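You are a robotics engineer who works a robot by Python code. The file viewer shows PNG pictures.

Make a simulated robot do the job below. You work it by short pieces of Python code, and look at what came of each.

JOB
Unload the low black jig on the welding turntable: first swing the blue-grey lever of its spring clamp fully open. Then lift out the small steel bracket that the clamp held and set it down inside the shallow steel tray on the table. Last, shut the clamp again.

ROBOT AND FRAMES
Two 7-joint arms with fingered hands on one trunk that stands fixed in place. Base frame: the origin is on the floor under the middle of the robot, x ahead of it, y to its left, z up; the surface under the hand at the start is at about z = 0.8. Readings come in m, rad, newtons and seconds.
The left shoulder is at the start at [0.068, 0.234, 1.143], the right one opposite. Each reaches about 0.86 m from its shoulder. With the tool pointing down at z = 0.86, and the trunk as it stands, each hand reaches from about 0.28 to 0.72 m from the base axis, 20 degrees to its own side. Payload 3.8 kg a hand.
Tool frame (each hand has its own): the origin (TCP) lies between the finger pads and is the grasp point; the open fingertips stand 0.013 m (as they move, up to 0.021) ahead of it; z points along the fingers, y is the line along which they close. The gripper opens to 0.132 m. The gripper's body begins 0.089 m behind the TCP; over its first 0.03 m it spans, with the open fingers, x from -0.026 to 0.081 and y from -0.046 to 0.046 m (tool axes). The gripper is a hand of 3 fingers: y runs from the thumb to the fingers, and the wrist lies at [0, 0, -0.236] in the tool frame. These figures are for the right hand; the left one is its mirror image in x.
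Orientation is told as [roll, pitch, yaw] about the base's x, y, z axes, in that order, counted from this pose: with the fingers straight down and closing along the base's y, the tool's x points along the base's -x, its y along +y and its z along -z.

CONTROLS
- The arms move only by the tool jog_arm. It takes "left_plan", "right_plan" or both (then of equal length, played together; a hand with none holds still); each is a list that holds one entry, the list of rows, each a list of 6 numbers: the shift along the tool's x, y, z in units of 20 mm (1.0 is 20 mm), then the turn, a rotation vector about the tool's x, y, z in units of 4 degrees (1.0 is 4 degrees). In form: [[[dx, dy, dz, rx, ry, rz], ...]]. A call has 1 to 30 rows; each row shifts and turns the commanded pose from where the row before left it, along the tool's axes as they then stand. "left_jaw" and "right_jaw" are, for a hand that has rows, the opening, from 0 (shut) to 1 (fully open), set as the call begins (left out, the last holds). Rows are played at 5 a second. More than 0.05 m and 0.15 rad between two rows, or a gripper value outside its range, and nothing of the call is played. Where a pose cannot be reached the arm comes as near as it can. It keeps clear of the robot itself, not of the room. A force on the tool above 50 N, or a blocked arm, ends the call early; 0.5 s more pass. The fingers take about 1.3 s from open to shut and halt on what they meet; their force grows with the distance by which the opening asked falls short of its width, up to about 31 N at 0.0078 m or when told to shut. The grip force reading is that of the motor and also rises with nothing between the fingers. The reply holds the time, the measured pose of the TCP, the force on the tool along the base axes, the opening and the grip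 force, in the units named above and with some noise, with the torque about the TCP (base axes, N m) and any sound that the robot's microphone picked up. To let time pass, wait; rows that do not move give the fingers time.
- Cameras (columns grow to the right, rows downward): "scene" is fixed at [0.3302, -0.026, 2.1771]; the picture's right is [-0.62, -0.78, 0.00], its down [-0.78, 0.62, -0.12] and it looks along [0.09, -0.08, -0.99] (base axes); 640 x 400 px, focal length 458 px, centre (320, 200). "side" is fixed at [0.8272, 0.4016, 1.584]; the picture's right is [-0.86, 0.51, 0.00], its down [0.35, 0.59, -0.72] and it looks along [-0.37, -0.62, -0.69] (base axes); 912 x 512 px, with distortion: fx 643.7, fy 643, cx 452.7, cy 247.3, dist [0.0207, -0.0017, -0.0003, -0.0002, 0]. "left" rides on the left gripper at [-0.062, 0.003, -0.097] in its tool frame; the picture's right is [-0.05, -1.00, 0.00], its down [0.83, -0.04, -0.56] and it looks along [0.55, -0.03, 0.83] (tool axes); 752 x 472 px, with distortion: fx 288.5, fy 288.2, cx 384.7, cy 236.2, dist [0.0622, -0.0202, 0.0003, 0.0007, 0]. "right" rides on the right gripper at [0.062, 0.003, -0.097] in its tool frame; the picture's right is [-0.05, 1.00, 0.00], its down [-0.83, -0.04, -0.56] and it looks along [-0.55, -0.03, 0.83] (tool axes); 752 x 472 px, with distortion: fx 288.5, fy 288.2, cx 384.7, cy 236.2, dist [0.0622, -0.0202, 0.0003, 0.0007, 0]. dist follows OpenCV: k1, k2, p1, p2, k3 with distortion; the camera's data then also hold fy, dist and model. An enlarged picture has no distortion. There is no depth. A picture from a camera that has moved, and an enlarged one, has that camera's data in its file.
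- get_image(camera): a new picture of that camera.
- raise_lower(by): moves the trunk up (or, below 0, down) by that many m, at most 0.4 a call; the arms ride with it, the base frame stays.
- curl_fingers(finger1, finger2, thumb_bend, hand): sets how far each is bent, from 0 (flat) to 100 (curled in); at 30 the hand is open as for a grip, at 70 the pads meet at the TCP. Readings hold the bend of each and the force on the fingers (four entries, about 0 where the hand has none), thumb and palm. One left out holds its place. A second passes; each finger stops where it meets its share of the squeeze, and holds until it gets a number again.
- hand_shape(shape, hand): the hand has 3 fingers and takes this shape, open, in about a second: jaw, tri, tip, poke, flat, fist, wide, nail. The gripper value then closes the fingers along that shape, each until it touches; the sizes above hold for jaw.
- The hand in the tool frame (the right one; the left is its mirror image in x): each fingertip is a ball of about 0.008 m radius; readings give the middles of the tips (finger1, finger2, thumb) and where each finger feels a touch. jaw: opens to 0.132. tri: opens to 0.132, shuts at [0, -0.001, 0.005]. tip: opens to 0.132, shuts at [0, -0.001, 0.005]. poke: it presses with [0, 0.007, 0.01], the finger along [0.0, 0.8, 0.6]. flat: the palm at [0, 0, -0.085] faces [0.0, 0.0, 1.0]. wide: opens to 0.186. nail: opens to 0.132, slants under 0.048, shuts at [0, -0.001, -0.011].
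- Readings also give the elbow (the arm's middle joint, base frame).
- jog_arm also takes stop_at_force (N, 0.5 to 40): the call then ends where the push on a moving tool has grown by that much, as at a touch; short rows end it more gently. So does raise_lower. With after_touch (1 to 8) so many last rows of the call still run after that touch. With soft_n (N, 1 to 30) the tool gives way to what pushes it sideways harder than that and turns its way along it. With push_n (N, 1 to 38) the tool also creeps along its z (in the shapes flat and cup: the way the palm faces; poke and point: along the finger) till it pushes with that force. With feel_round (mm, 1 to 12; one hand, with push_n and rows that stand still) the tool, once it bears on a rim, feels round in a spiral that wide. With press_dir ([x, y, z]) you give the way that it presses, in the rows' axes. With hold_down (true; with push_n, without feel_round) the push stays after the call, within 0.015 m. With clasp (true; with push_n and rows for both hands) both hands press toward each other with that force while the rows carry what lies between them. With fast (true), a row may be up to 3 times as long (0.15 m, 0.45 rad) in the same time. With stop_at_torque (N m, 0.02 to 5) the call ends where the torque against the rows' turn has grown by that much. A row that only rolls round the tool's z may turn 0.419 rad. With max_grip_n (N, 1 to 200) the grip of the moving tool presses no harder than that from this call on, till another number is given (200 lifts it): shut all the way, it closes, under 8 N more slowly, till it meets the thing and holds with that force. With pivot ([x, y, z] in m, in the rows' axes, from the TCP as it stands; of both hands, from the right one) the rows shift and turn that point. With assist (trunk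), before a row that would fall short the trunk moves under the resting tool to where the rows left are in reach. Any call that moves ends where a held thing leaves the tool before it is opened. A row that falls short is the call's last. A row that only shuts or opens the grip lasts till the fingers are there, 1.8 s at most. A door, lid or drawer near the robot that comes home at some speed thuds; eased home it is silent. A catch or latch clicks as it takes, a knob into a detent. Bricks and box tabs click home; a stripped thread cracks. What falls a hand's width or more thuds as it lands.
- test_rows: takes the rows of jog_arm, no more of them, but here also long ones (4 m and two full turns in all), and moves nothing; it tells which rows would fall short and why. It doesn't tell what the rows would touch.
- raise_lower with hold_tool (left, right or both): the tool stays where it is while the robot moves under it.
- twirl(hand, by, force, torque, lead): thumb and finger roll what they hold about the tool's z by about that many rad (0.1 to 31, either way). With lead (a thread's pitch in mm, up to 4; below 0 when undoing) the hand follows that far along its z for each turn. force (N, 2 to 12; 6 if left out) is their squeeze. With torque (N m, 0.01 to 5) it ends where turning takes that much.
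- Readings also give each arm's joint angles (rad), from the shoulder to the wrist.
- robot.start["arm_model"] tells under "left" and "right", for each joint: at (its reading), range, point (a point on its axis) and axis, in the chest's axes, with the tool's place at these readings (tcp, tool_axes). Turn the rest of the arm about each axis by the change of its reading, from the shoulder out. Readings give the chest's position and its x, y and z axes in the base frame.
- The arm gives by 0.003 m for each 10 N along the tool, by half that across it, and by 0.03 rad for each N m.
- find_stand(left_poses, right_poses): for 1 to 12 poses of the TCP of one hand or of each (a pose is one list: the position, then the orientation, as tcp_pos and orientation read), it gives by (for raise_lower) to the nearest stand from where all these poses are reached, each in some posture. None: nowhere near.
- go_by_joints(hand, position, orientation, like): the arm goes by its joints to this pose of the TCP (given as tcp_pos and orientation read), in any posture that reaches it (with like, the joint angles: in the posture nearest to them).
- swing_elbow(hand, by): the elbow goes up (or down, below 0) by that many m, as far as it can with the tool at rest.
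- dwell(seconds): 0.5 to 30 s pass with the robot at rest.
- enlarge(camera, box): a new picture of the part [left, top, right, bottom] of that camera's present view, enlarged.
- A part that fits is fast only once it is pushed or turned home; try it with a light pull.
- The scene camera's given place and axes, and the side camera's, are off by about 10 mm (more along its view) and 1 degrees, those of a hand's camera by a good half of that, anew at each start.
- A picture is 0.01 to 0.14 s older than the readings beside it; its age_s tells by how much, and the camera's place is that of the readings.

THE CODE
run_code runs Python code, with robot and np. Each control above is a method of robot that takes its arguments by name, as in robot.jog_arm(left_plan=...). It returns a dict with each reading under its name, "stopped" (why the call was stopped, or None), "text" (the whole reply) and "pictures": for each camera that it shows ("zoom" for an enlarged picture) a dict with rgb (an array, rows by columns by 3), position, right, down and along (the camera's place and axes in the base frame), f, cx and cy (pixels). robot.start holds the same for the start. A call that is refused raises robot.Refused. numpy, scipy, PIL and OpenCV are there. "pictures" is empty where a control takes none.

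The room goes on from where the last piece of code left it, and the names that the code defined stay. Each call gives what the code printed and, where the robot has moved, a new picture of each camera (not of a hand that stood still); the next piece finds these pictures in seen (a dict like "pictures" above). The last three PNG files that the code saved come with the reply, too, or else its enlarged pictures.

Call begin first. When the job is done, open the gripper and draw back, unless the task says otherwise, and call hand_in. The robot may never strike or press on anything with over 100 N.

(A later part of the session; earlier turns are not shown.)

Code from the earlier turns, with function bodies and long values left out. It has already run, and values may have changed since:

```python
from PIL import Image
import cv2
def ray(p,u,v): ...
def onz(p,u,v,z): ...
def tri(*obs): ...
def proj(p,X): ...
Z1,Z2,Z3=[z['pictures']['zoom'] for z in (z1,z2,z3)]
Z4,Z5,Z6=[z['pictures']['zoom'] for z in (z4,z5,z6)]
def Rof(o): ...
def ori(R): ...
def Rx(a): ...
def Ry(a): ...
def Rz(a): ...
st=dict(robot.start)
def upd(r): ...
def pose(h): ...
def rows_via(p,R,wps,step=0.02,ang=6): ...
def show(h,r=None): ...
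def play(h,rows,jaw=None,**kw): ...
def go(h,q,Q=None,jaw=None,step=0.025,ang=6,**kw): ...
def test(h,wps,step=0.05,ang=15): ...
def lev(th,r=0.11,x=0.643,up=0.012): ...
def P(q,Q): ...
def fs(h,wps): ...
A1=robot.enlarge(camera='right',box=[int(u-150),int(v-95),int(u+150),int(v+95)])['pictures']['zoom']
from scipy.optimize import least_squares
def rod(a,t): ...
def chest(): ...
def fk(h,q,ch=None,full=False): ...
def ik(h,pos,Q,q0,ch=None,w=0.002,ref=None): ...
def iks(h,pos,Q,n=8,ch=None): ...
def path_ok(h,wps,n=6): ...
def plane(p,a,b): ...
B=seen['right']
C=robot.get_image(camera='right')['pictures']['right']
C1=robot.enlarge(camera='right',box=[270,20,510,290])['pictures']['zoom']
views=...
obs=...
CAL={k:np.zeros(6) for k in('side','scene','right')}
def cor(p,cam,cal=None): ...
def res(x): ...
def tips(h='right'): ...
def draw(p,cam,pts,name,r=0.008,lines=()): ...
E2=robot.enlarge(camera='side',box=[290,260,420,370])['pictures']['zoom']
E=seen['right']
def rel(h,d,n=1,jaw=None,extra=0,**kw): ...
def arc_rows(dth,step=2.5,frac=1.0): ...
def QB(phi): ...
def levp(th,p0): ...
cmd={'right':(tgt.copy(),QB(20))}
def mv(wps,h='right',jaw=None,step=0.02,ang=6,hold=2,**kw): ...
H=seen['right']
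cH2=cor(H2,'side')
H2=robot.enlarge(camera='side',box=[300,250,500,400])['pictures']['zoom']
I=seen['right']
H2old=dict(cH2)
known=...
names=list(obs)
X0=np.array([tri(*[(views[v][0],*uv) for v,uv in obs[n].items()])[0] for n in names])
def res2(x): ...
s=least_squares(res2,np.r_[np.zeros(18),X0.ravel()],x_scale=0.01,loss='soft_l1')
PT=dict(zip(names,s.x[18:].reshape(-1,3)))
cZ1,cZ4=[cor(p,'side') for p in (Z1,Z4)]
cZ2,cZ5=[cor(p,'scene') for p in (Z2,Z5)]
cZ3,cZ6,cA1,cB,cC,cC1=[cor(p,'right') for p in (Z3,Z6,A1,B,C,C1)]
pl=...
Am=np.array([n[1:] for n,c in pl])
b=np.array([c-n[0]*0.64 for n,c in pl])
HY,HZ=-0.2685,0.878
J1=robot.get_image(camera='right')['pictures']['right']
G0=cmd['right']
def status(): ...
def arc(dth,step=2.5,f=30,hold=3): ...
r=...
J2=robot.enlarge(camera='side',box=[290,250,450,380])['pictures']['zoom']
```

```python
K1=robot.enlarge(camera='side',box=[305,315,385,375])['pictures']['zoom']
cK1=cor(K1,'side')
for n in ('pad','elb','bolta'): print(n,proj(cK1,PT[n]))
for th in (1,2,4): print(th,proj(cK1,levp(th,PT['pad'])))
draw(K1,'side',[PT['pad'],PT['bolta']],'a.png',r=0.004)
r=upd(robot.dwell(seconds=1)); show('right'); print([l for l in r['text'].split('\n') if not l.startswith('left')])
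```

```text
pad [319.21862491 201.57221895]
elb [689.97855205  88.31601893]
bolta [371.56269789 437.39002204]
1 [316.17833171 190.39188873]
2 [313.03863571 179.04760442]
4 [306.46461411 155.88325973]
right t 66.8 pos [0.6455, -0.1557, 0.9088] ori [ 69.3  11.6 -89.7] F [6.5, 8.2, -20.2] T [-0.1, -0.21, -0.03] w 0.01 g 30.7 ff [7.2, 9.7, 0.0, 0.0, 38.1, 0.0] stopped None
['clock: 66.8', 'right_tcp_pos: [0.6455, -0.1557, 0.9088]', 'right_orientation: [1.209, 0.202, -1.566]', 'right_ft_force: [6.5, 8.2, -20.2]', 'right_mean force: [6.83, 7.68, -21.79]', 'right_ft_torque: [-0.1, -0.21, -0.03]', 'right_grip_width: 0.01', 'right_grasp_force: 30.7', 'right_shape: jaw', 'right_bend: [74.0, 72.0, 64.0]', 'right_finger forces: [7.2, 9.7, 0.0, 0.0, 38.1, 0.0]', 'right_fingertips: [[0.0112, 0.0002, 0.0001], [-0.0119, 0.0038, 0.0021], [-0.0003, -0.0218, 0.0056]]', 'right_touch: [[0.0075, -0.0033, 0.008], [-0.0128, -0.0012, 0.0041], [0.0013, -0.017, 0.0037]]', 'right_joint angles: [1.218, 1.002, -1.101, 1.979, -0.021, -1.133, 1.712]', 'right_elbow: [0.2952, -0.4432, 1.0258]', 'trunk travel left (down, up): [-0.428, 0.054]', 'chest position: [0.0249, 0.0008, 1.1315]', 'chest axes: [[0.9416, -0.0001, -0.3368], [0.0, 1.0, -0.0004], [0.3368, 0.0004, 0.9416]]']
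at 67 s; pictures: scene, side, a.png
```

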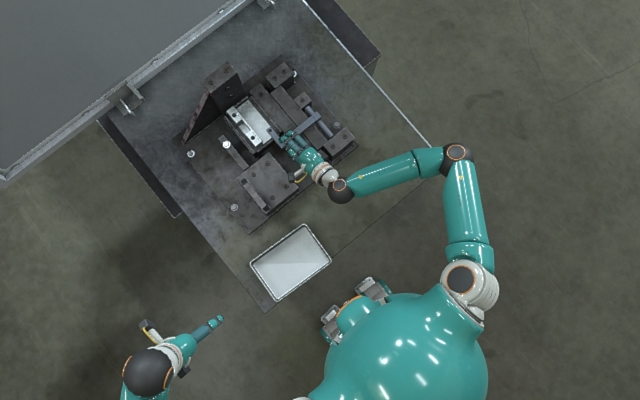

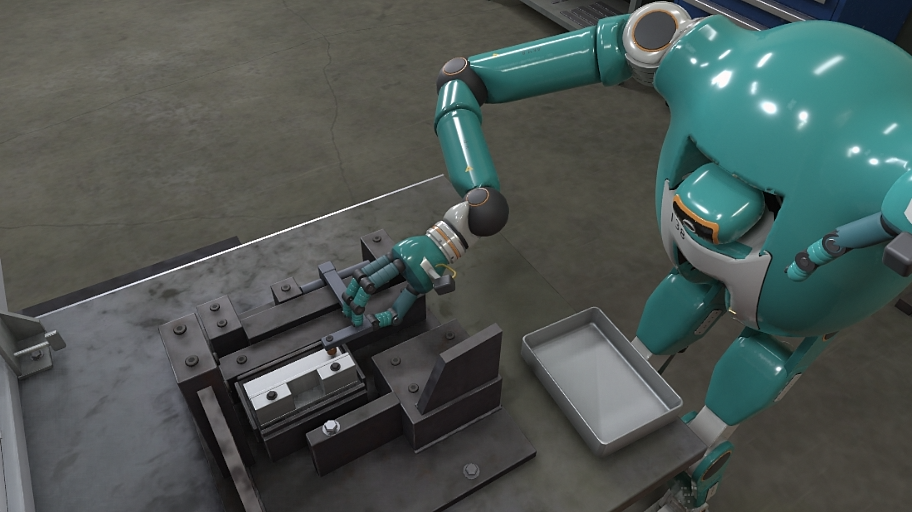

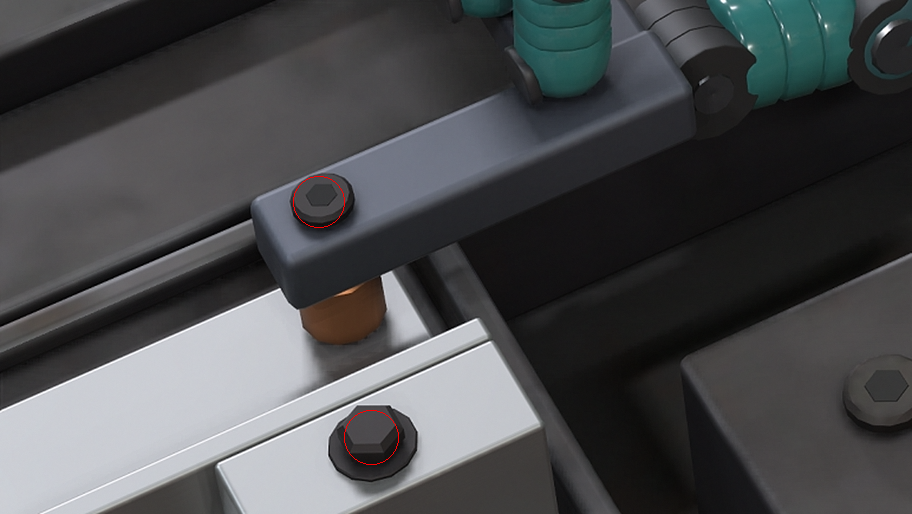

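```python
def thumb_angle():
    T=tips()[2]; v=T[1:]-[HY,HZ]; v0=np.array([-0.1512,0.8862])-[HY,HZ]
    return round(float(np.degrees(np.arctan2(v[1],v[0])-np.arctan2(v0[1],v0[0]))),1),T.round(4),round(float(np.linalg.norm(v)),4)
for i in range(6):
    r=mv([(cmd['right'][0]+[0,0.0005,0.003],None)],step=0.002,hold=3,stop_at_force=15)
    a,Fr,Ft=status(); ta=thumb_angle(); print('   thumb',ta)
    if r['stopped'] or Ft<-35 or ta[0]>2.5: break
K1=robot.enlarge(camera='side',box=[305,305,385,375])['pictures']['zoom']
```

```text
right t 68.0 pos [0.646, -0.1558, 0.9114] ori [ 69.1  11.6 -90.2] F [5.2, 6.3, -24.4] T [-0.13, -0.26, 0.03] w 0.0101 g 30.9 ff [8.6, 8.2, 0.0, 0.0, 41.7, 0.0] stopped None
   angle 5.7 r 0.1175  Fx 6.1 Fr -1.1 Ft -25.3 tips [[0.0121, -0.0006, -0.0001], [-0.0129, 0.0024, 0.0021], [0.0001, -0.0233, 0.0057]] touch [[0.008, -0.0051, 0.0074], [-0.0135, -0.0028, 0.0046], [0.0007, -0.0188, 0.0042]] elbow [0.2981, -0.4427, 1.0251]
   thumb (0.9, array([ 0.643 , -0.1509,  0.8881]), 0.118)
right t 69.2 pos [0.6457, -0.1567, 0.9107] ori [ 68.9  11.5 -90.4] F [7.2, 5.8, -28.9] T [-0.15, -0.33, -0.03] w 0.01 g 31.0 ff [6.0, 7.6, 0.0, 0.0, 43.2, 0.0] stopped None
   angle 5.5 r 0.1165  Fx 7.6 Fr -2.7 Ft -29.3 tips [[0.0119, -0.0015, -0.0006], [-0.012, 0.0028, 0.0007], [-0.0002, -0.0244, 0.0063]] touch [[0.0082, -0.0066, 0.0079], [-0.0131, -0.0029, 0.0032], [0.0008, -0.0194, 0.0032]] elbow [0.2956, -0.4392, 1.0258]
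   thumb (-0.0, array([ 0.6428, -0.1519,  0.8861]), 0.1169)
right t 70.4 pos [0.6459, -0.1567, 0.9109] ori [ 68.9  11.4 -90.4] F [6.8, 3.5, -31.1] T [-0.18, -0.38, -0.02] w 0.01 g 30.8 ff [5.6, 7.5, 0.0, 0.1, 44.2, 0.1] stopped None
   angle 5.6 r 0.1165  Fx 6.4 Fr -4.6 Ft -30.7 tips [[0.0119, -0.0015, -0.0006], [-0.012, 0.0016, 0.0012], [-0.0002, -0.0244, 0.0063]] touch [[0.0077, -0.0057, 0.0074], [-0.0132, -0.0038, 0.0029], [0.0007, -0.0213, 0.0014]] elbow [0.2934, -0.4404, 1.0301]
   thumb (0.1, array([ 0.643 , -0.1519,  0.8863]), 0.1169)
right t 71.6 pos [0.6457, -0.1568, 0.9132] ori [ 68.8  11.4 -90.4] F [7.2, 4.3, -34.3] T [-0.21, -0.55, -0.03] w 0.0098 g 30.5 ff [5.1, 6.4, 0.1, 0.0, 47.5, 0.0] stopped None
   angle 6.7 r 0.1171  Fx 7.6 Fr -6.9 Ft -34.4 tips [[0.0121, -0.0028, -0.0007], [-0.0117, -0.0001, 0.0011], [-0.0004, -0.0252, 0.0054]] touch [[0.0082, -0.0077, 0.0073], [-0.0125, -0.0039, 0.0034], [0.0011, -0.0233, -0.0004]] elbow [0.2974, -0.4409, 1.0298]
   thumb (1.0, array([ 0.6417, -0.1521,  0.8882]), 0.1168)
right t 72.8 pos [0.6462, -0.156, 0.9126] ori [ 68.9  11.1 -90.7] F [8.1, 2.5, -38.9] T [-0.23, -0.58, -0.02] w 0.0102 g 30.9 ff [4.3, 6.1, 0.1, 0.0, 49.3, 0.0] stopped None
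   angle 6.3 r 0.1177  Fx 7.7 Fr -8.5 Ft -37.6 tips [[0.0126, -0.0042, -0.0007], [-0.0119, -0.0007, 0.0012], [0.0006, -0.0252, 0.0055]] touch [[0.0082, -0.0077, 0.0057], [-0.0138, -0.0056, 0.0015], [0.0008, -0.0239, -0.0008]] elbow [0.2974, -0.4409, 1.0298]
   thumb (0.7, array([ 0.6423, -0.1504,  0.8877]), 0.1184)
at 73 s; pictures: scene, right, side, 128_zoom.png
```

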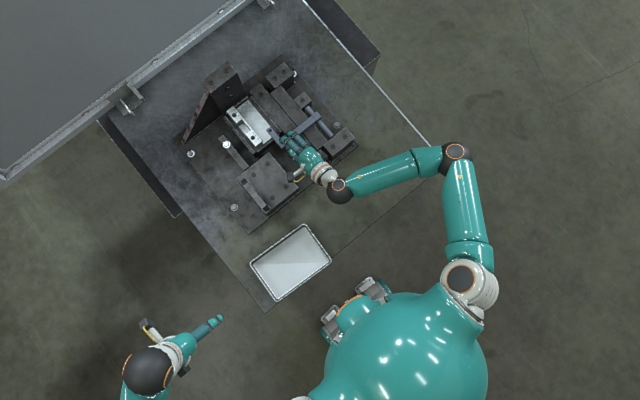

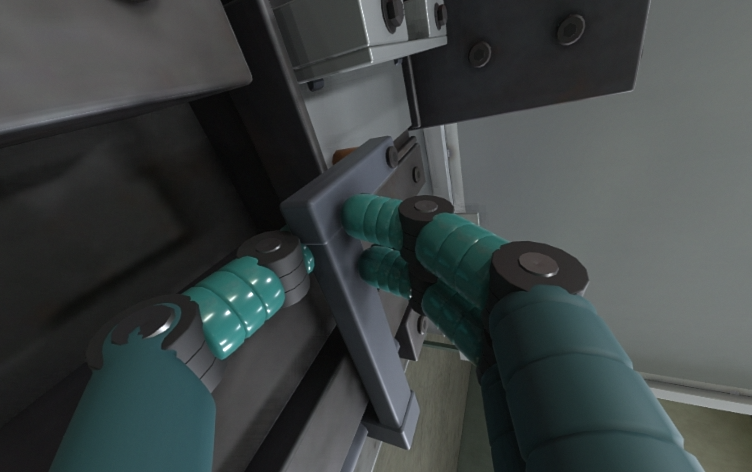

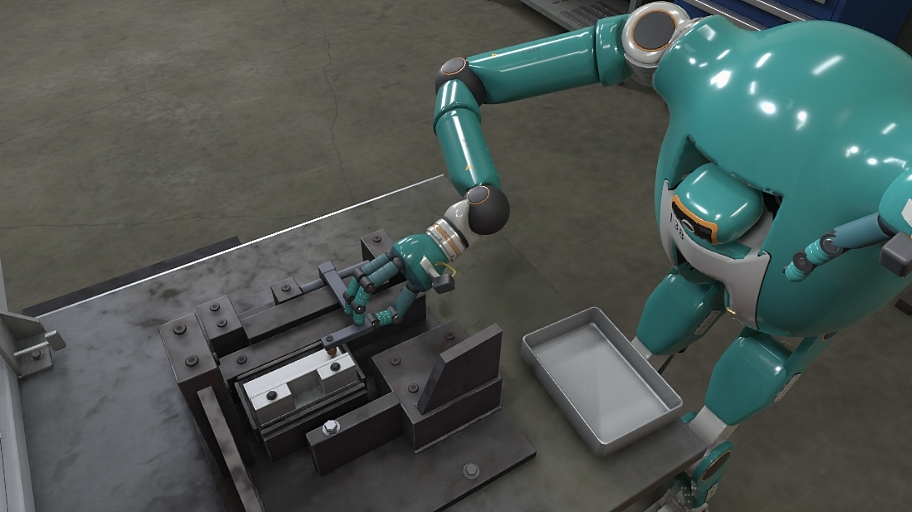

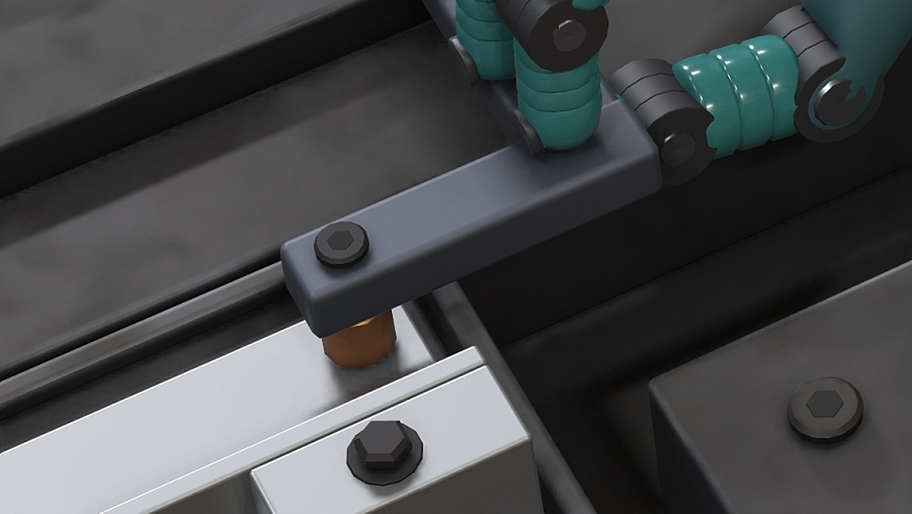

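```python
cK1=cor(K1,'side'); print(proj(cK1,PT['pad']),proj(cK1,PT['bolta']))
r=mv([(G0[0]+[0.001,-0.001,0],G0[1])],step=0.004,ang=2,hold=3); status()
L1=robot.enlarge(camera='side',box=[270,235,400,320])['pictures']['zoom']
L2=robot.enlarge(camera='scene',box=[285,85,355,150])['pictures']['zoom']
L3=robot.enlarge(camera='right',box=[310,300,470,470])['pictures']['zoom']
```

```text
[338.75343081 246.2038259 ] [383.61013794 448.28993663]
right t 75.5 pos [0.6437, -0.1524, 0.9061] ori [ 71.4   0.3 -90.2] F [-1.0, -3.2, 12.4] T [0.15, -0.34, -0.03] w 0.0106 g 30.8 ff [23.5, 17.7, 0.0, 0.0, 29.2, 0.0] stopped None
   angle 2.8 r 0.1195  Fx -1.2 Fr -0.3 Ft 12.7 tips [[0.012, 0.0044, 0.001], [-0.012, 0.0035, 0.002], [0.0002, -0.0199, 0.0057]] touch [[0.0105, 0.001, 0.0074], [-0.0119, -0.0018, 0.003], [0.0002, -0.0136, 0.0031]] elbow [0.3076, -0.4264, 1.0246]
at 76 s; pictures: scene, right, left, side, 131_zoom.png, 132_zoom.png, 133_zoom.png
```

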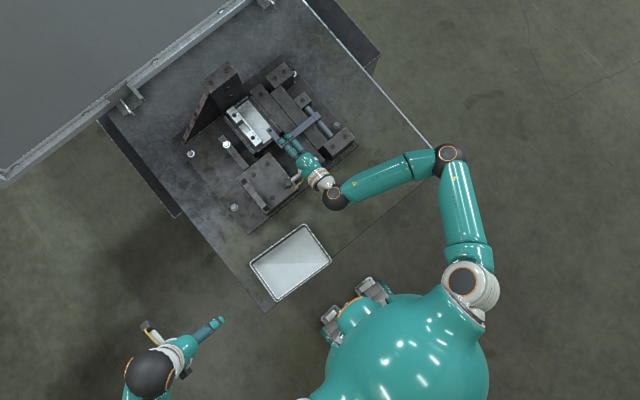

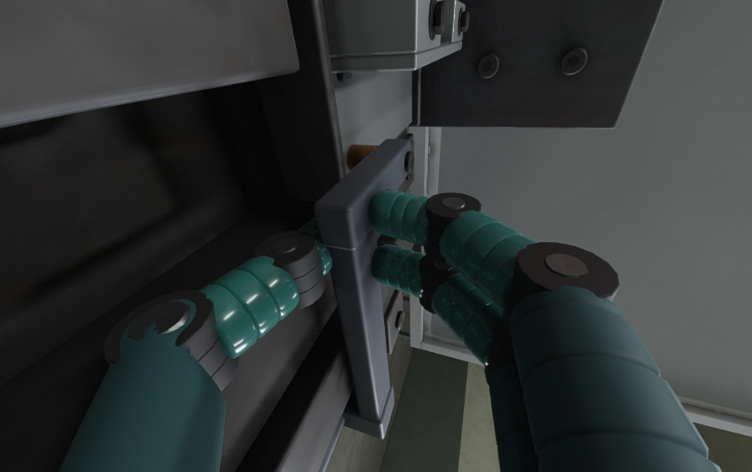

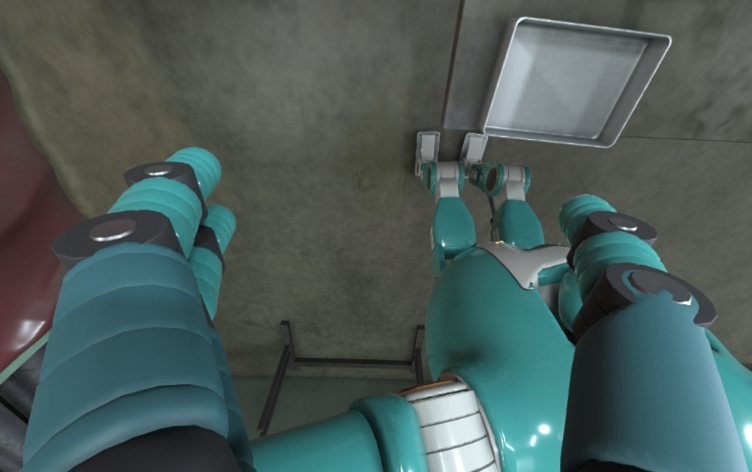

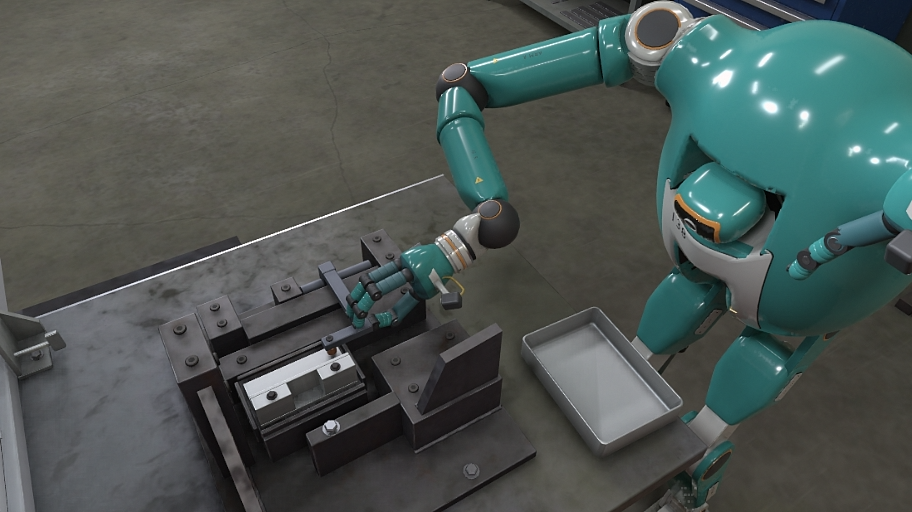

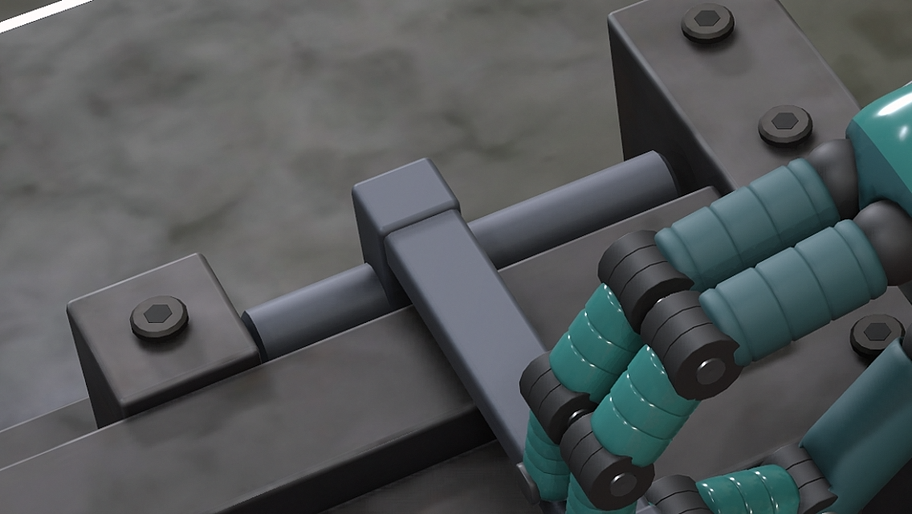

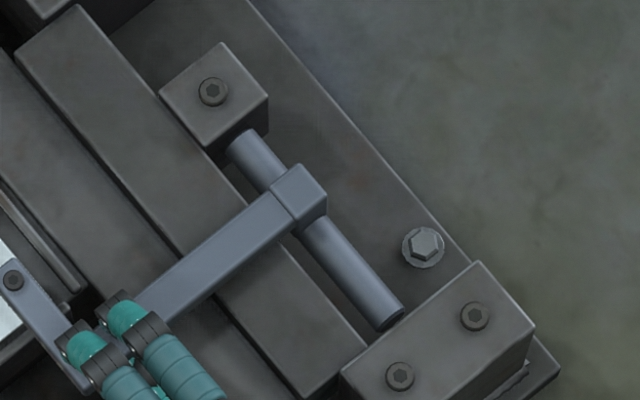

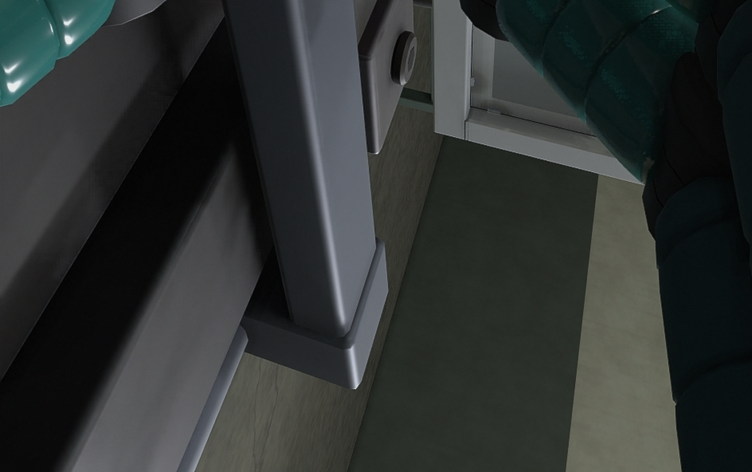

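```python
def padshift():
    z=robot.enlarge(camera='side',box=[305,315,385,375])['pictures']['zoom']
    g=cv2.cvtColor(np.array(z['rgb'],np.uint8),cv2.COLOR_RGB2GRAY)
    return g
g0=padshift(); T0=g0[160:260,245:380]
def meas():
    g=padshift(); m=cv2.matchTemplate(g,T0,cv2.TM_CCOEFF_NORMED); _,mx,_,loc=cv2.minMaxLoc(m); return (loc[0]-245,loc[1]-160,round(mx,2))
base=np.array([0.6445,-0.1515,0.906])
mv([(base,G0[1])],step=0.003,hold=3); status()
for d in ([0.005,0,0],[-0.005,0,0],[0,-0.006,0],[0,0.006,0]):
    mv([(base+d,G0[1])],step=0.002,hold=3); print(d,'pad shift px',meas(),st.get('right_mean force'))
    mv([(base,G0[1])],step=0.003,hold=1)
Image.fromarray(padshift()).save('a.png')
```

```text
right t 76.6 pos [0.6445, -0.1518, 0.9068] ori [ 70.5   0.1 -90.2] F [-1.5, -2.8, 2.1] T [0.08, -0.25, 0.01] w 0.0106 g 31.5 ff [19.7, 15.2, 0.0, 0.1, 32.5, 0.0] stopped None
   angle 3.1 r 0.1202  Fx -0.7 Fr -1.3 Ft 3.2 tips [[0.012, 0.0044, 0.001], [-0.0115, 0.0021, 0.0009], [0.0002, -0.0199, 0.0057]] touch [[0.0091, 0.0004, 0.0074], [-0.0117, -0.0018, 0.002], [-0.0001, -0.0153, 0.0028]] elbow [0.3042, -0.4214, 1.0306]
right t 78.1 pos [0.645, -0.1518, 0.907] ori [ 70.4   0.  -90.1] F [-8.2, -2.2, 4.0] T [0.12, -0.19, -0.01] w 0.0107 g 31.0 ff [21.8, 14.9, 0.0, 0.1, 32.9, 0.0] stopped None
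[0.005, 0, 0] pad shift px (0, 0, 1.0) [-9.11, -4.08, 4.08]
right t 79.0 pos [0.6447, -0.1518, 0.907] ori [ 70.5  -0.1 -90.2] F [0.0, -1.9, 2.5] T [0.13, -0.21, -0.06] w 0.0102 g 31.1 ff [18.3, 14.6, 0.0, 0.0, 30.4, 0.0] stopped None
right t 80.3 pos [0.6442, -0.1518, 0.9068] ori [ 70.8  -0.1 -90.3] F [7.8, -0.7, 1.7] T [0.09, -0.25, -0.02] w 0.01 g 30.9 ff [16.6, 14.2, 0.1, 0.0, 29.0, 0.1] stopped None
[-0.005, 0, 0] pad shift px (0, 0, 1.0) [8.32, 0.33, 1.84]
right t 81.0 pos [0.6446, -0.1518, 0.907] ori [ 70.6  -0.1 -90.1] F [0.9, -1.5, 2.7] T [0.12, -0.23, -0.04] w 0.0103 g 31.2 ff [19.0, 14.3, 0.0, 0.0, 30.2, 0.1] stopped None
right t 82.3 pos [0.6446, -0.1521, 0.9072] ori [ 70.5   0.2 -89.8] F [2.2, 5.8, 2.3] T [0.13, -0.19, -0.02] w 0.0102 g 31.3 ff [16.8, 13.9, 0.0, 0.1, 28.9, 0.0] stopped None
[0, -0.006, 0] pad shift px (0, 0, 1.0) [2.66, 6.49, 1.87]
right t 83.2 pos [0.6447, -0.1519, 0.9073] ori [ 70.5   0.1 -90.2] F [0.7, -1.1, 2.4] T [0.14, -0.21, -0.06] w 0.0103 g 30.8 ff [18.8, 13.4, 0.0, 0.0, 29.1, 0.0] stopped None
right t 84.5 pos [0.6448, -0.1515, 0.9073] ori [ 70.6  -0.1 -90.7] F [-0.6, -9.2, 5.1] T [0.09, -0.19, -0.06] w 0.0102 g 31.3 ff [21.2, 13.0, 0.1, 0.0, 29.1, 0.0] stopped None
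[0, 0.006, 0] pad shift px (0, 0, 1.0) [-0.49, -9.02, 5.46]
right t 85.2 pos [0.6447, -0.1525, 0.9085] ori [ 70.6   0.1 -90.1] F [1.3, -1.4, 4.8] T [0.09, -0.11, -0.09] w 0.0101 g 30.9 ff [19.3, 13.4, 0.0, 0.1, 28.4, 0.0] stopped None
at 85 s; pictures: scene, side, a.png
```

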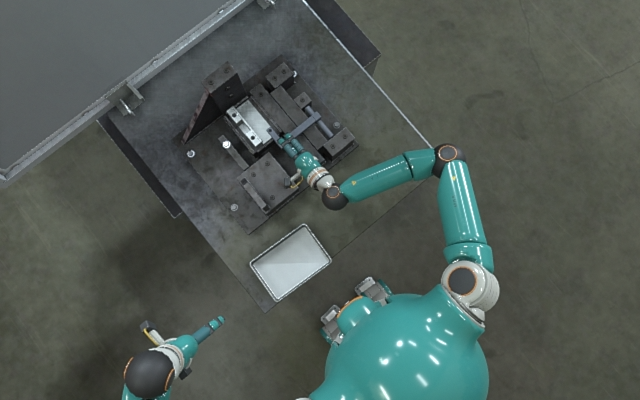

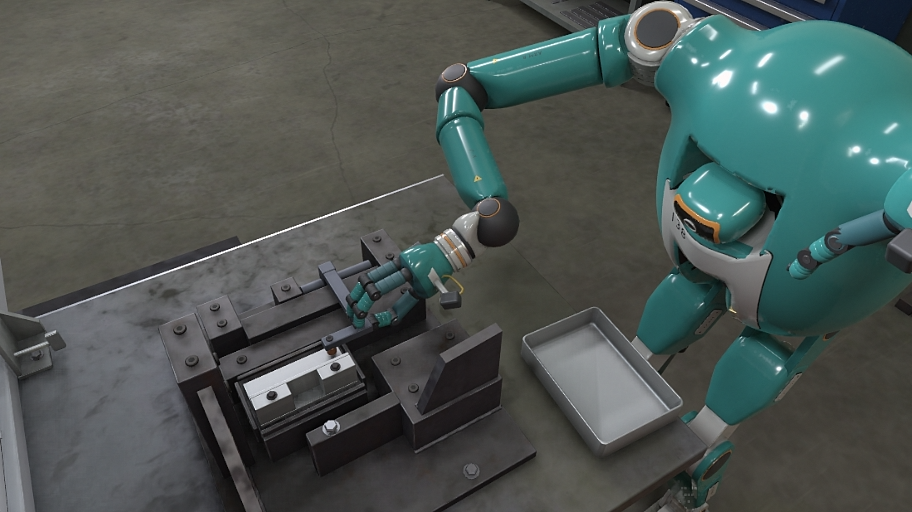

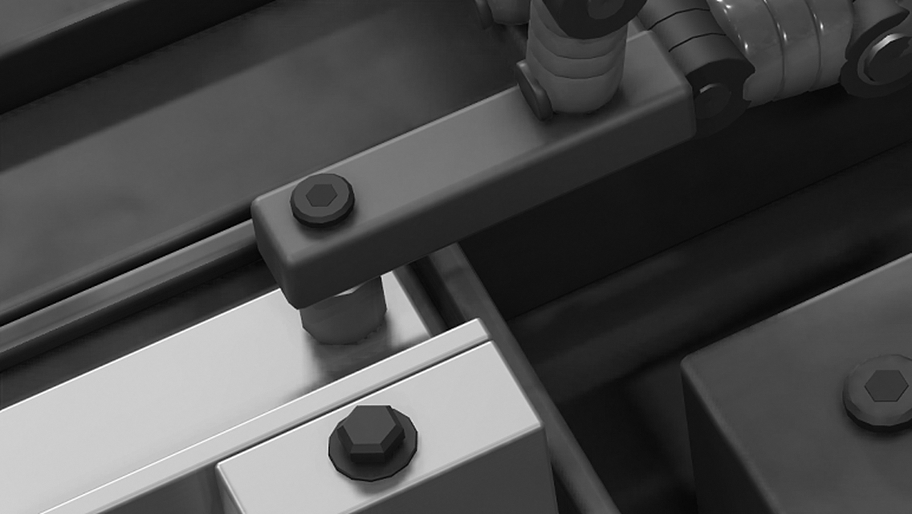

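```python
mv([([0.6445,-0.1515,0.902],None)],jaw=0.3,step=0.002,hold=5)
mv([([0.647,-0.1405,0.902],None)],step=0.003,stop_at_force=5)
print(st['right_bend'],np.round(tips(),4))
r=upd(robot.curl_fingers(finger1=57,finger2=58,thumb_bend=68,hand='right')); show('right'); print(st['right_bend'],np.round(tips(),4),st.get('right_touch'))
M1=robot.enlarge(camera='side',box=[305,295,415,375])['pictures']['zoom']
```

```text
right t 86.8 pos [0.6443, -0.1531, 0.9019] ori [ 70.2  -0.3 -90.2] F [0.5, -0.4, -1.0] T [-0.03, 0.04, 0.0] w 0.0393 g 0.1 ff [0.1, 0.1, 0.0, 0.0, 0.0, 0.0] stopped None
right t 88.2 pos [0.6463, -0.1422, 0.903] ori [ 70.2  -0.3 -90.2] F [0.1, 0.5, 0.7] T [0.02, -0.02, -0.02] w 0.0391 g 0.0 ff [0.0, 0.0, 0.0, 0.0, 0.0, 0.1] stopped None
[58.0, 58.0, 58.0] [[ 0.6609 -0.13    0.928 ]
 [ 0.6608 -0.1536  0.9286]
 [ 0.6399 -0.1424  0.8744]]
right t 89.5 pos [0.6459, -0.1408, 0.8986] ori [ 69.9  -0.2 -90.1] F [-1.2, 1.1, -9.8] T [-0.01, 0.02, 0.02] w 0.0296 g 5.5 ff [0.1, 0.0, 0.0, 0.0, 11.1, 0.0] stopped None
[56.0, 57.0, 68.0] [[ 0.6608 -0.129   0.9259]
 [ 0.661  -0.1526  0.9248]
 [ 0.6456 -0.1411  0.8862]] [None, None, [-0.0002, -0.0056, 0.0016]]
at 89 s; pictures: scene, right, side, 154_zoom.png
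```

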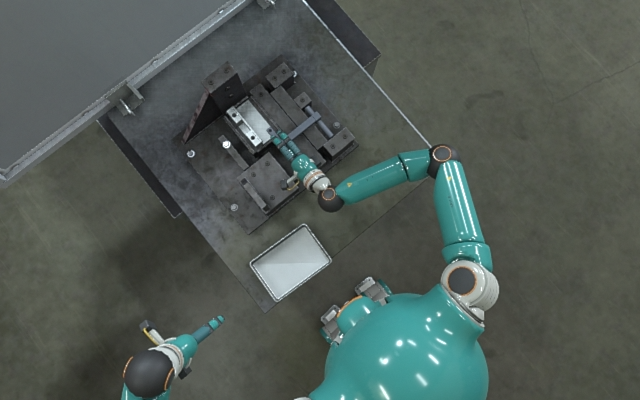

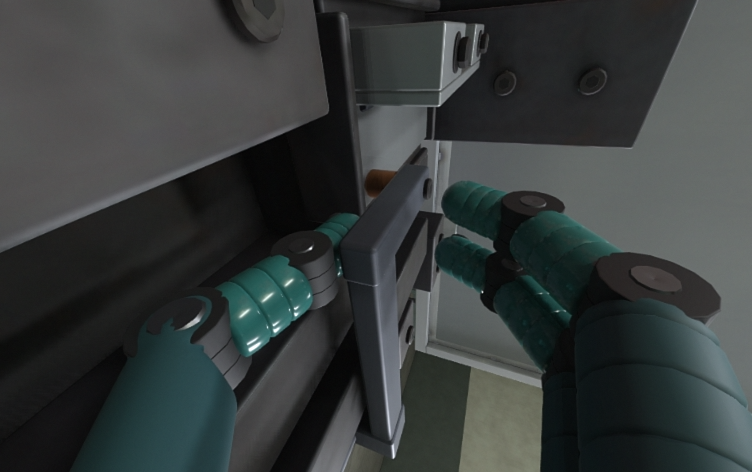

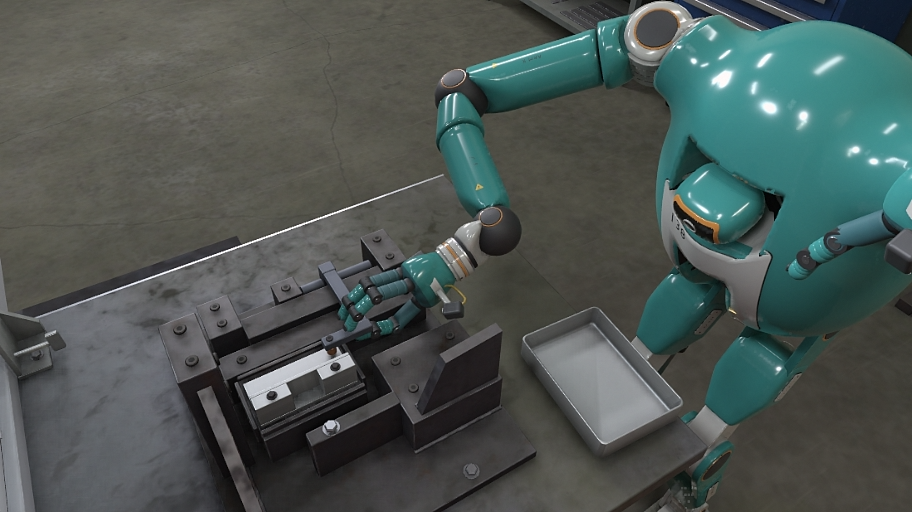

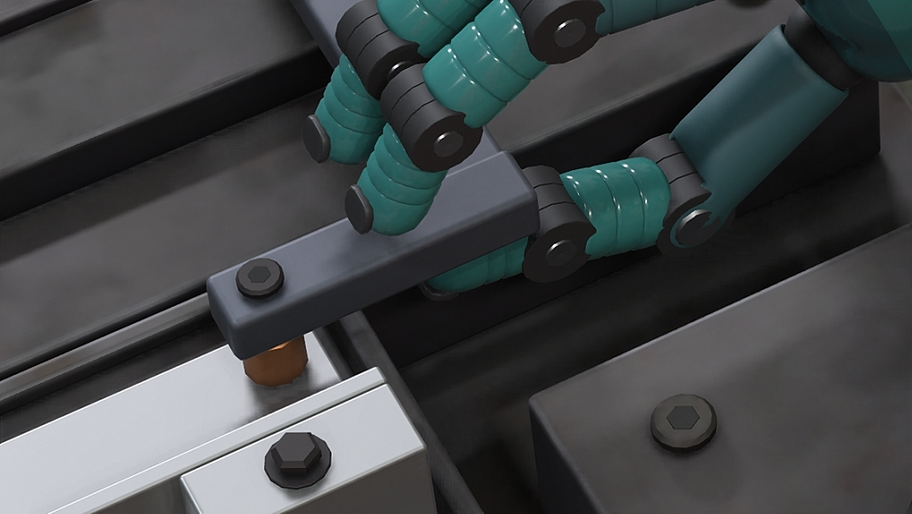

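```python
def thumb_angle():
    T=tips()[2]; v=T[1:]-[HY,HZ]; v0=np.array([-0.1411,0.8862])-[HY,HZ]
    return round(float(np.degrees(np.arctan2(v[1],v[0])-np.arctan2(v0[1],v0[0]))),1),T.round(4),round(float(np.linalg.norm(v)),4)
G0=cmd['right']
for i in range(14):
    r=mv([(cmd['right'][0]+[0,-0.0004,0.004 if i<6 else 0.003],None)],step=0.002,hold=3)
    F=np.array(st.get('right_mean force',st['right_ft_force'])); ta=thumb_angle(); print('   F',F,'thumb',ta,st['right_bend'],st.get('right_touch'))
    if r['stopped'] or np.linalg.norm(F)>43 or ta[0]>2.5: break
print(meas())
K1=robot.enlarge(camera='side',box=[305,295,415,375])['pictures']['zoom']; Image.fromarray(K1['rgb']).save('a.png')
```

```text
right t 91.2 pos [0.6456, -0.1409, 0.899] ori [ 69.5  -0.3 -90.1] F [-2.6, 1.4, -21.2] T [0.03, 0.02, -0.02] w 0.0293 g 9.9 ff [0.0, 0.0, 0.0, 0.0, 21.7, 0.0] stopped None
   F [ -3.23   1.05 -19.1 ] thumb (0.2, array([ 0.6465, -0.1411,  0.8867]), 0.1277) [56.0, 57.0, 69.0] [None, None, [-0.0003, -0.0075, 0.0023]]
right t 92.9 pos [0.6482, -0.1424, 0.8989] ori [ 69.2  -0.3 -90.2] F [-1.5, 1.8, -29.4] T [0.01, -0.05, 0.0] w 0.0301 g 14.1 ff [0.1, 0.1, 0.1, 0.0, 28.5, 0.0] stopped None
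   F [ -3.6    0.18 -24.26] thumb (-0.0, array([ 0.6468, -0.1424,  0.8861]), 0.1264) [56.0, 57.0, 67.0] [None, None, [0.0003, -0.0083, 0.002]]
right t 94.5 pos [0.6465, -0.1421, 0.9016] ori [ 69.1  -0.2 -90.1] F [0.5, 2.2, -31.4] T [0.04, -0.02, 0.01] w 0.0322 g 15.6 ff [0.0, 0.1, 0.1, 0.0, 30.9, 0.1] stopped None
   F [ -1.54   2.05 -29.23] thumb (-0.2, array([ 0.6457, -0.142 ,  0.8857]), 0.1267) [56.0, 57.0, 67.0] [None, None, [0.0002, -0.0096, 0.0029]]
right t 96.0 pos [0.6477, -0.1423, 0.9066] ori [ 69.1  -0.1 -90.1] F [1.4, 3.7, -33.0] T [0.02, -0.07, -0.04] w 0.0355 g 15.7 ff [0.1, 0.1, 0.0, 0.0, 32.1, 0.0] stopped None
   F [-3.000e-02  3.630e+00 -3.177e+01] thumb (0.9, array([ 0.6458, -0.1424,  0.8881]), 0.1265) [56.0, 57.0, 66.0] [None, None, [0.0003, -0.0138, 0.0033]]
right t 97.7 pos [0.6477, -0.1419, 0.9091] ori [ 69.2   0.  -90.1] F [1.6, 3.5, -31.1] T [0.05, -0.15, 0.01] w 0.0398 g 15.9 ff [0.1, 0.1, 0.1, 0.0, 31.2, 0.0] stopped None
   F [  1.52   3.66 -31.82] thumb (0.1, array([ 0.6454, -0.1416,  0.8863]), 0.1272) [56.0, 57.0, 64.0] [None, None, [0.0004, -0.0167, 0.0028]]
right t 99.0 pos [0.6485, -0.143, 0.9119] ori [ 69.2   0.1 -90. ] F [3.7, 4.4, -35.6] T [0.13, -0.29, 0.02] w 0.0415 g 17.7 ff [0.0, 0.0, 0.0, 0.1, 35.2, 0.0] stopped None
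   F [  3.6    5.22 -35.11] thumb (0.0, array([ 0.6456, -0.1429,  0.8861]), 0.1258) [56.0, 57.0, 63.0] [None, None, [-0.0002, -0.0198, 0.0021]]
right t 100.1 pos [0.6501, -0.1425, 0.9124] ori [ 69.1  -0.1 -90.1] F [2.7, 3.8, -37.2] T [0.06, -0.31, 0.01] w 0.0431 g 18.4 ff [0.0, 0.0, 0.0, 0.0, 37.0, 0.0] stopped None
   F [  1.79   4.49 -37.57] thumb (-0.0, array([ 0.6469, -0.1428,  0.886 ]), 0.1259) [56.0, 57.0, 62.0] [None, None, [0.0003, -0.0221, 0.0019]]
right t 101.2 pos [0.6482, -0.1443, 0.9129] ori [ 69.1  -0.1 -90. ] F [3.2, 4.5, -40.7] T [0.11, -0.39, -0.04] w 0.044 g 19.6 ff [0.0, 0.1, 0.0, 0.1, 39.4, 0.0] stopped None
   F [  3.5    5.35 -39.39] thumb (0.1, array([ 0.6438, -0.1445,  0.8861]), 0.1242) [56.0, 57.0, 62.0] [None, None, [0.0, -0.0229, 0.0013]]
right t 102.3 pos [0.6487, -0.1435, 0.9156] ori [ 69.3   0.1 -90. ] F [3.0, 4.4, -43.5] T [0.13, -0.53, -0.08] w 0.0453 g 21.2 ff [0.1, 0.0, 0.0, 0.1, 42.3, 0.1] stopped None
   F [  3.83   6.24 -42.2 ] thumb (0.9, array([ 0.6444, -0.1441,  0.8879]), 0.1248) [56.0, 57.0, 61.0] [None, None, [-0.0006, -0.0259, -0.001]]
right t 103.4 pos [0.6493, -0.143, 0.9181] ori [ 69.4   0.2 -90. ] F [4.3, 7.4, -46.5] T [0.21, -0.73, -0.07] w 0.047 g 23.1 ff [0.1, 0.1, 0.1, 0.0, 46.3, 0.0] stopped None
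   F [  5.58   7.56 -45.93] thumb (0.9, array([ 0.6444, -0.1431,  0.888 ]), 0.1258) [56.0, 57.0, 60.0] [None, None, [0.0003, -0.0282, -0.0032]]
(0, -1, 0.99)
at 103 s; pictures: scene, right, left, side, a.png
```

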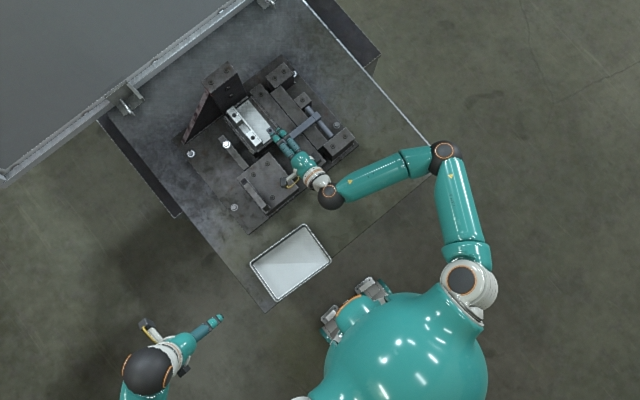

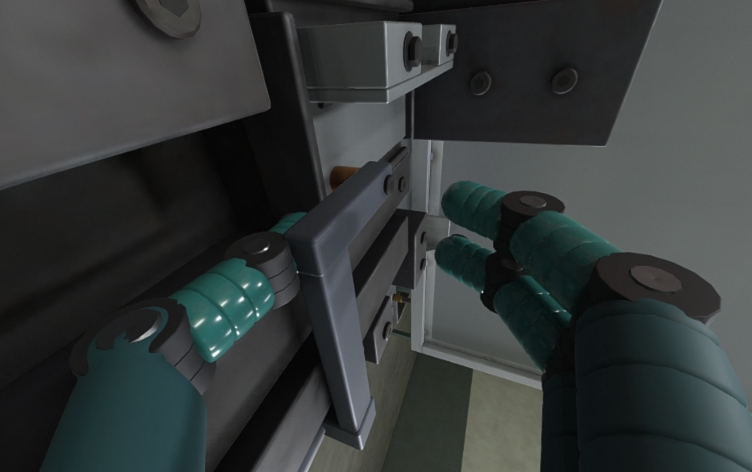

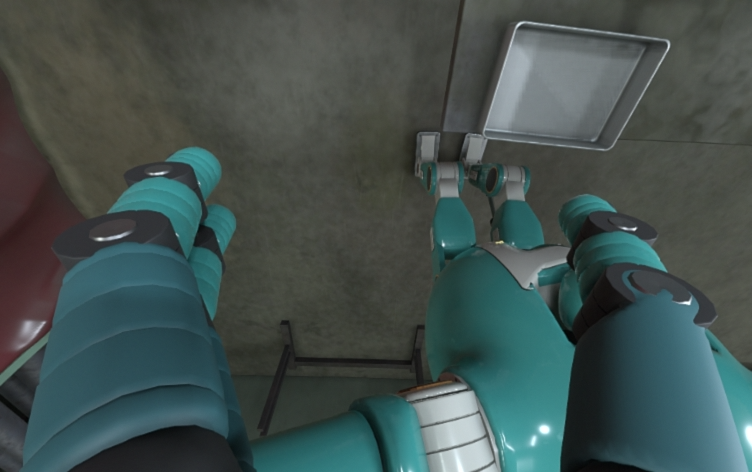

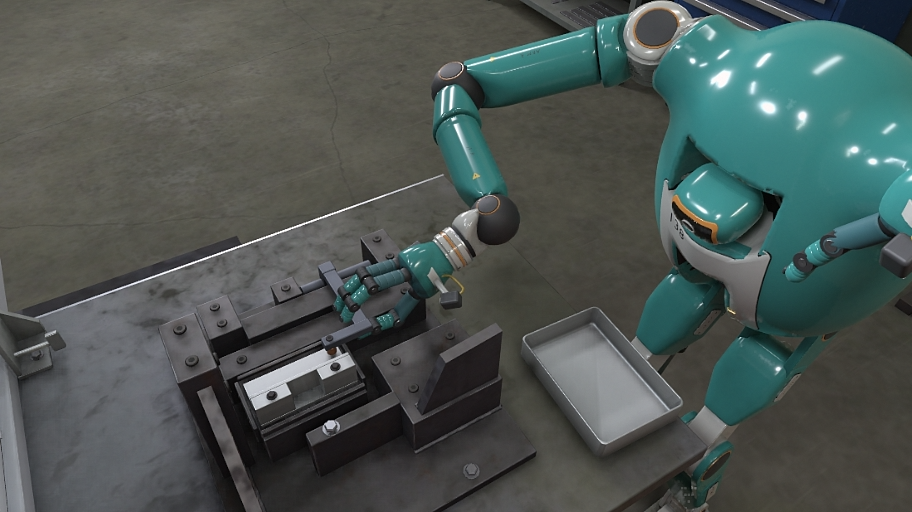

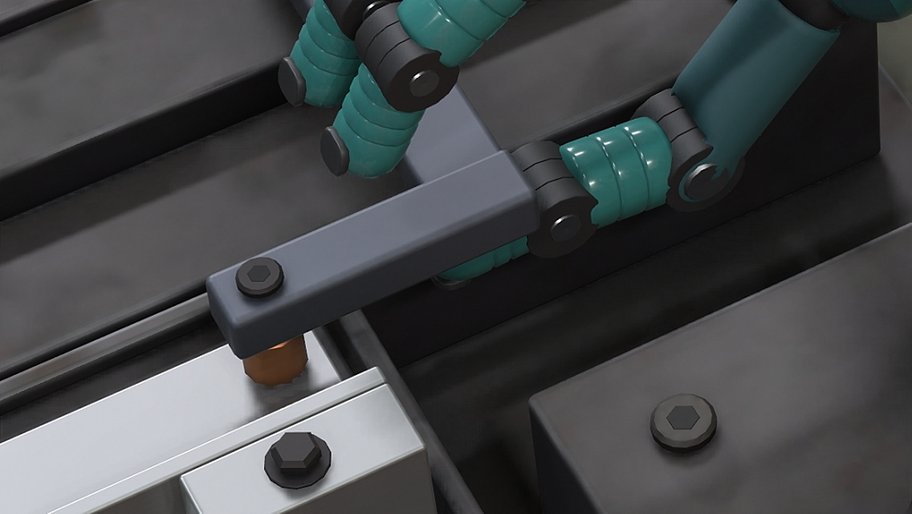

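```python
def gray(p): return cv2.cvtColor(np.array(p['rgb'],np.uint8),cv2.COLOR_RGB2GRAY).astype(np.float32)
def zz(box,cam='side'): return robot.enlarge(camera=cam,box=box)['pictures']['zoom']
boxes={'pad':[305,315,385,375],'hub':[280,240,390,310]}
loaded={k:np.mean([gray(zz(b)) for _ in range(3)],0) for k,b in boxes.items()}
r=mv([(G0[0]+[0,0,-0.004],None)],step=0.004,hold=4)
free={k:np.mean([gray(zz(b)) for _ in range(3)],0) for k,b in boxes.items()}
def shift(a,b,x0,y0,x1,y1):
    W=np.eye(2,3,dtype=np.float32)
    cc,W=cv2.findTransformECC(a[y0:y1,x0:x1],b[y0:y1,x0:x1],W,cv2.MOTION_TRANSLATION,(3,100,1e-6),None,3)
    return W[:,2].round(2),round(cc,3)
print('screw',shift(free['pad'],loaded['pad'],285,165,360,235),'bolt',shift(free['pad'],loaded['pad'],320,395,425,490),'bigblock',shift(free['pad'],loaded['pad'],835,345,910,440))
d=np.vstack([np.clip(128+4*(loaded[k]-free[k]),0,255) for k in boxes]).astype(np.uint8); Image.fromarray(d).save('a.png'); Image.fromarray(free['hub'].astype(np.uint8)).save('b.png')
```

```text
right t 106.9 pos [0.6512, -0.1424, 0.8879] ori [ 69.6  -0.2 -90.4] F [9.2, -0.7, -28.2] T [-0.03, -0.12, 0.03] w 0.0228 g 13.8 ff [0.1, 0.0, 0.1, 0.0, 27.1, 0.0] stopped None
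screw (array([-0.36, -1.11], dtype=float32), 0.983) bolt (array([-0.1, -0.2], dtype=float32), 0.998) bigblock (array([ 0.39, -0.11], dtype=float32), 0.962)
at 107 s; pictures: scene, right, side, a.png, b.png
```

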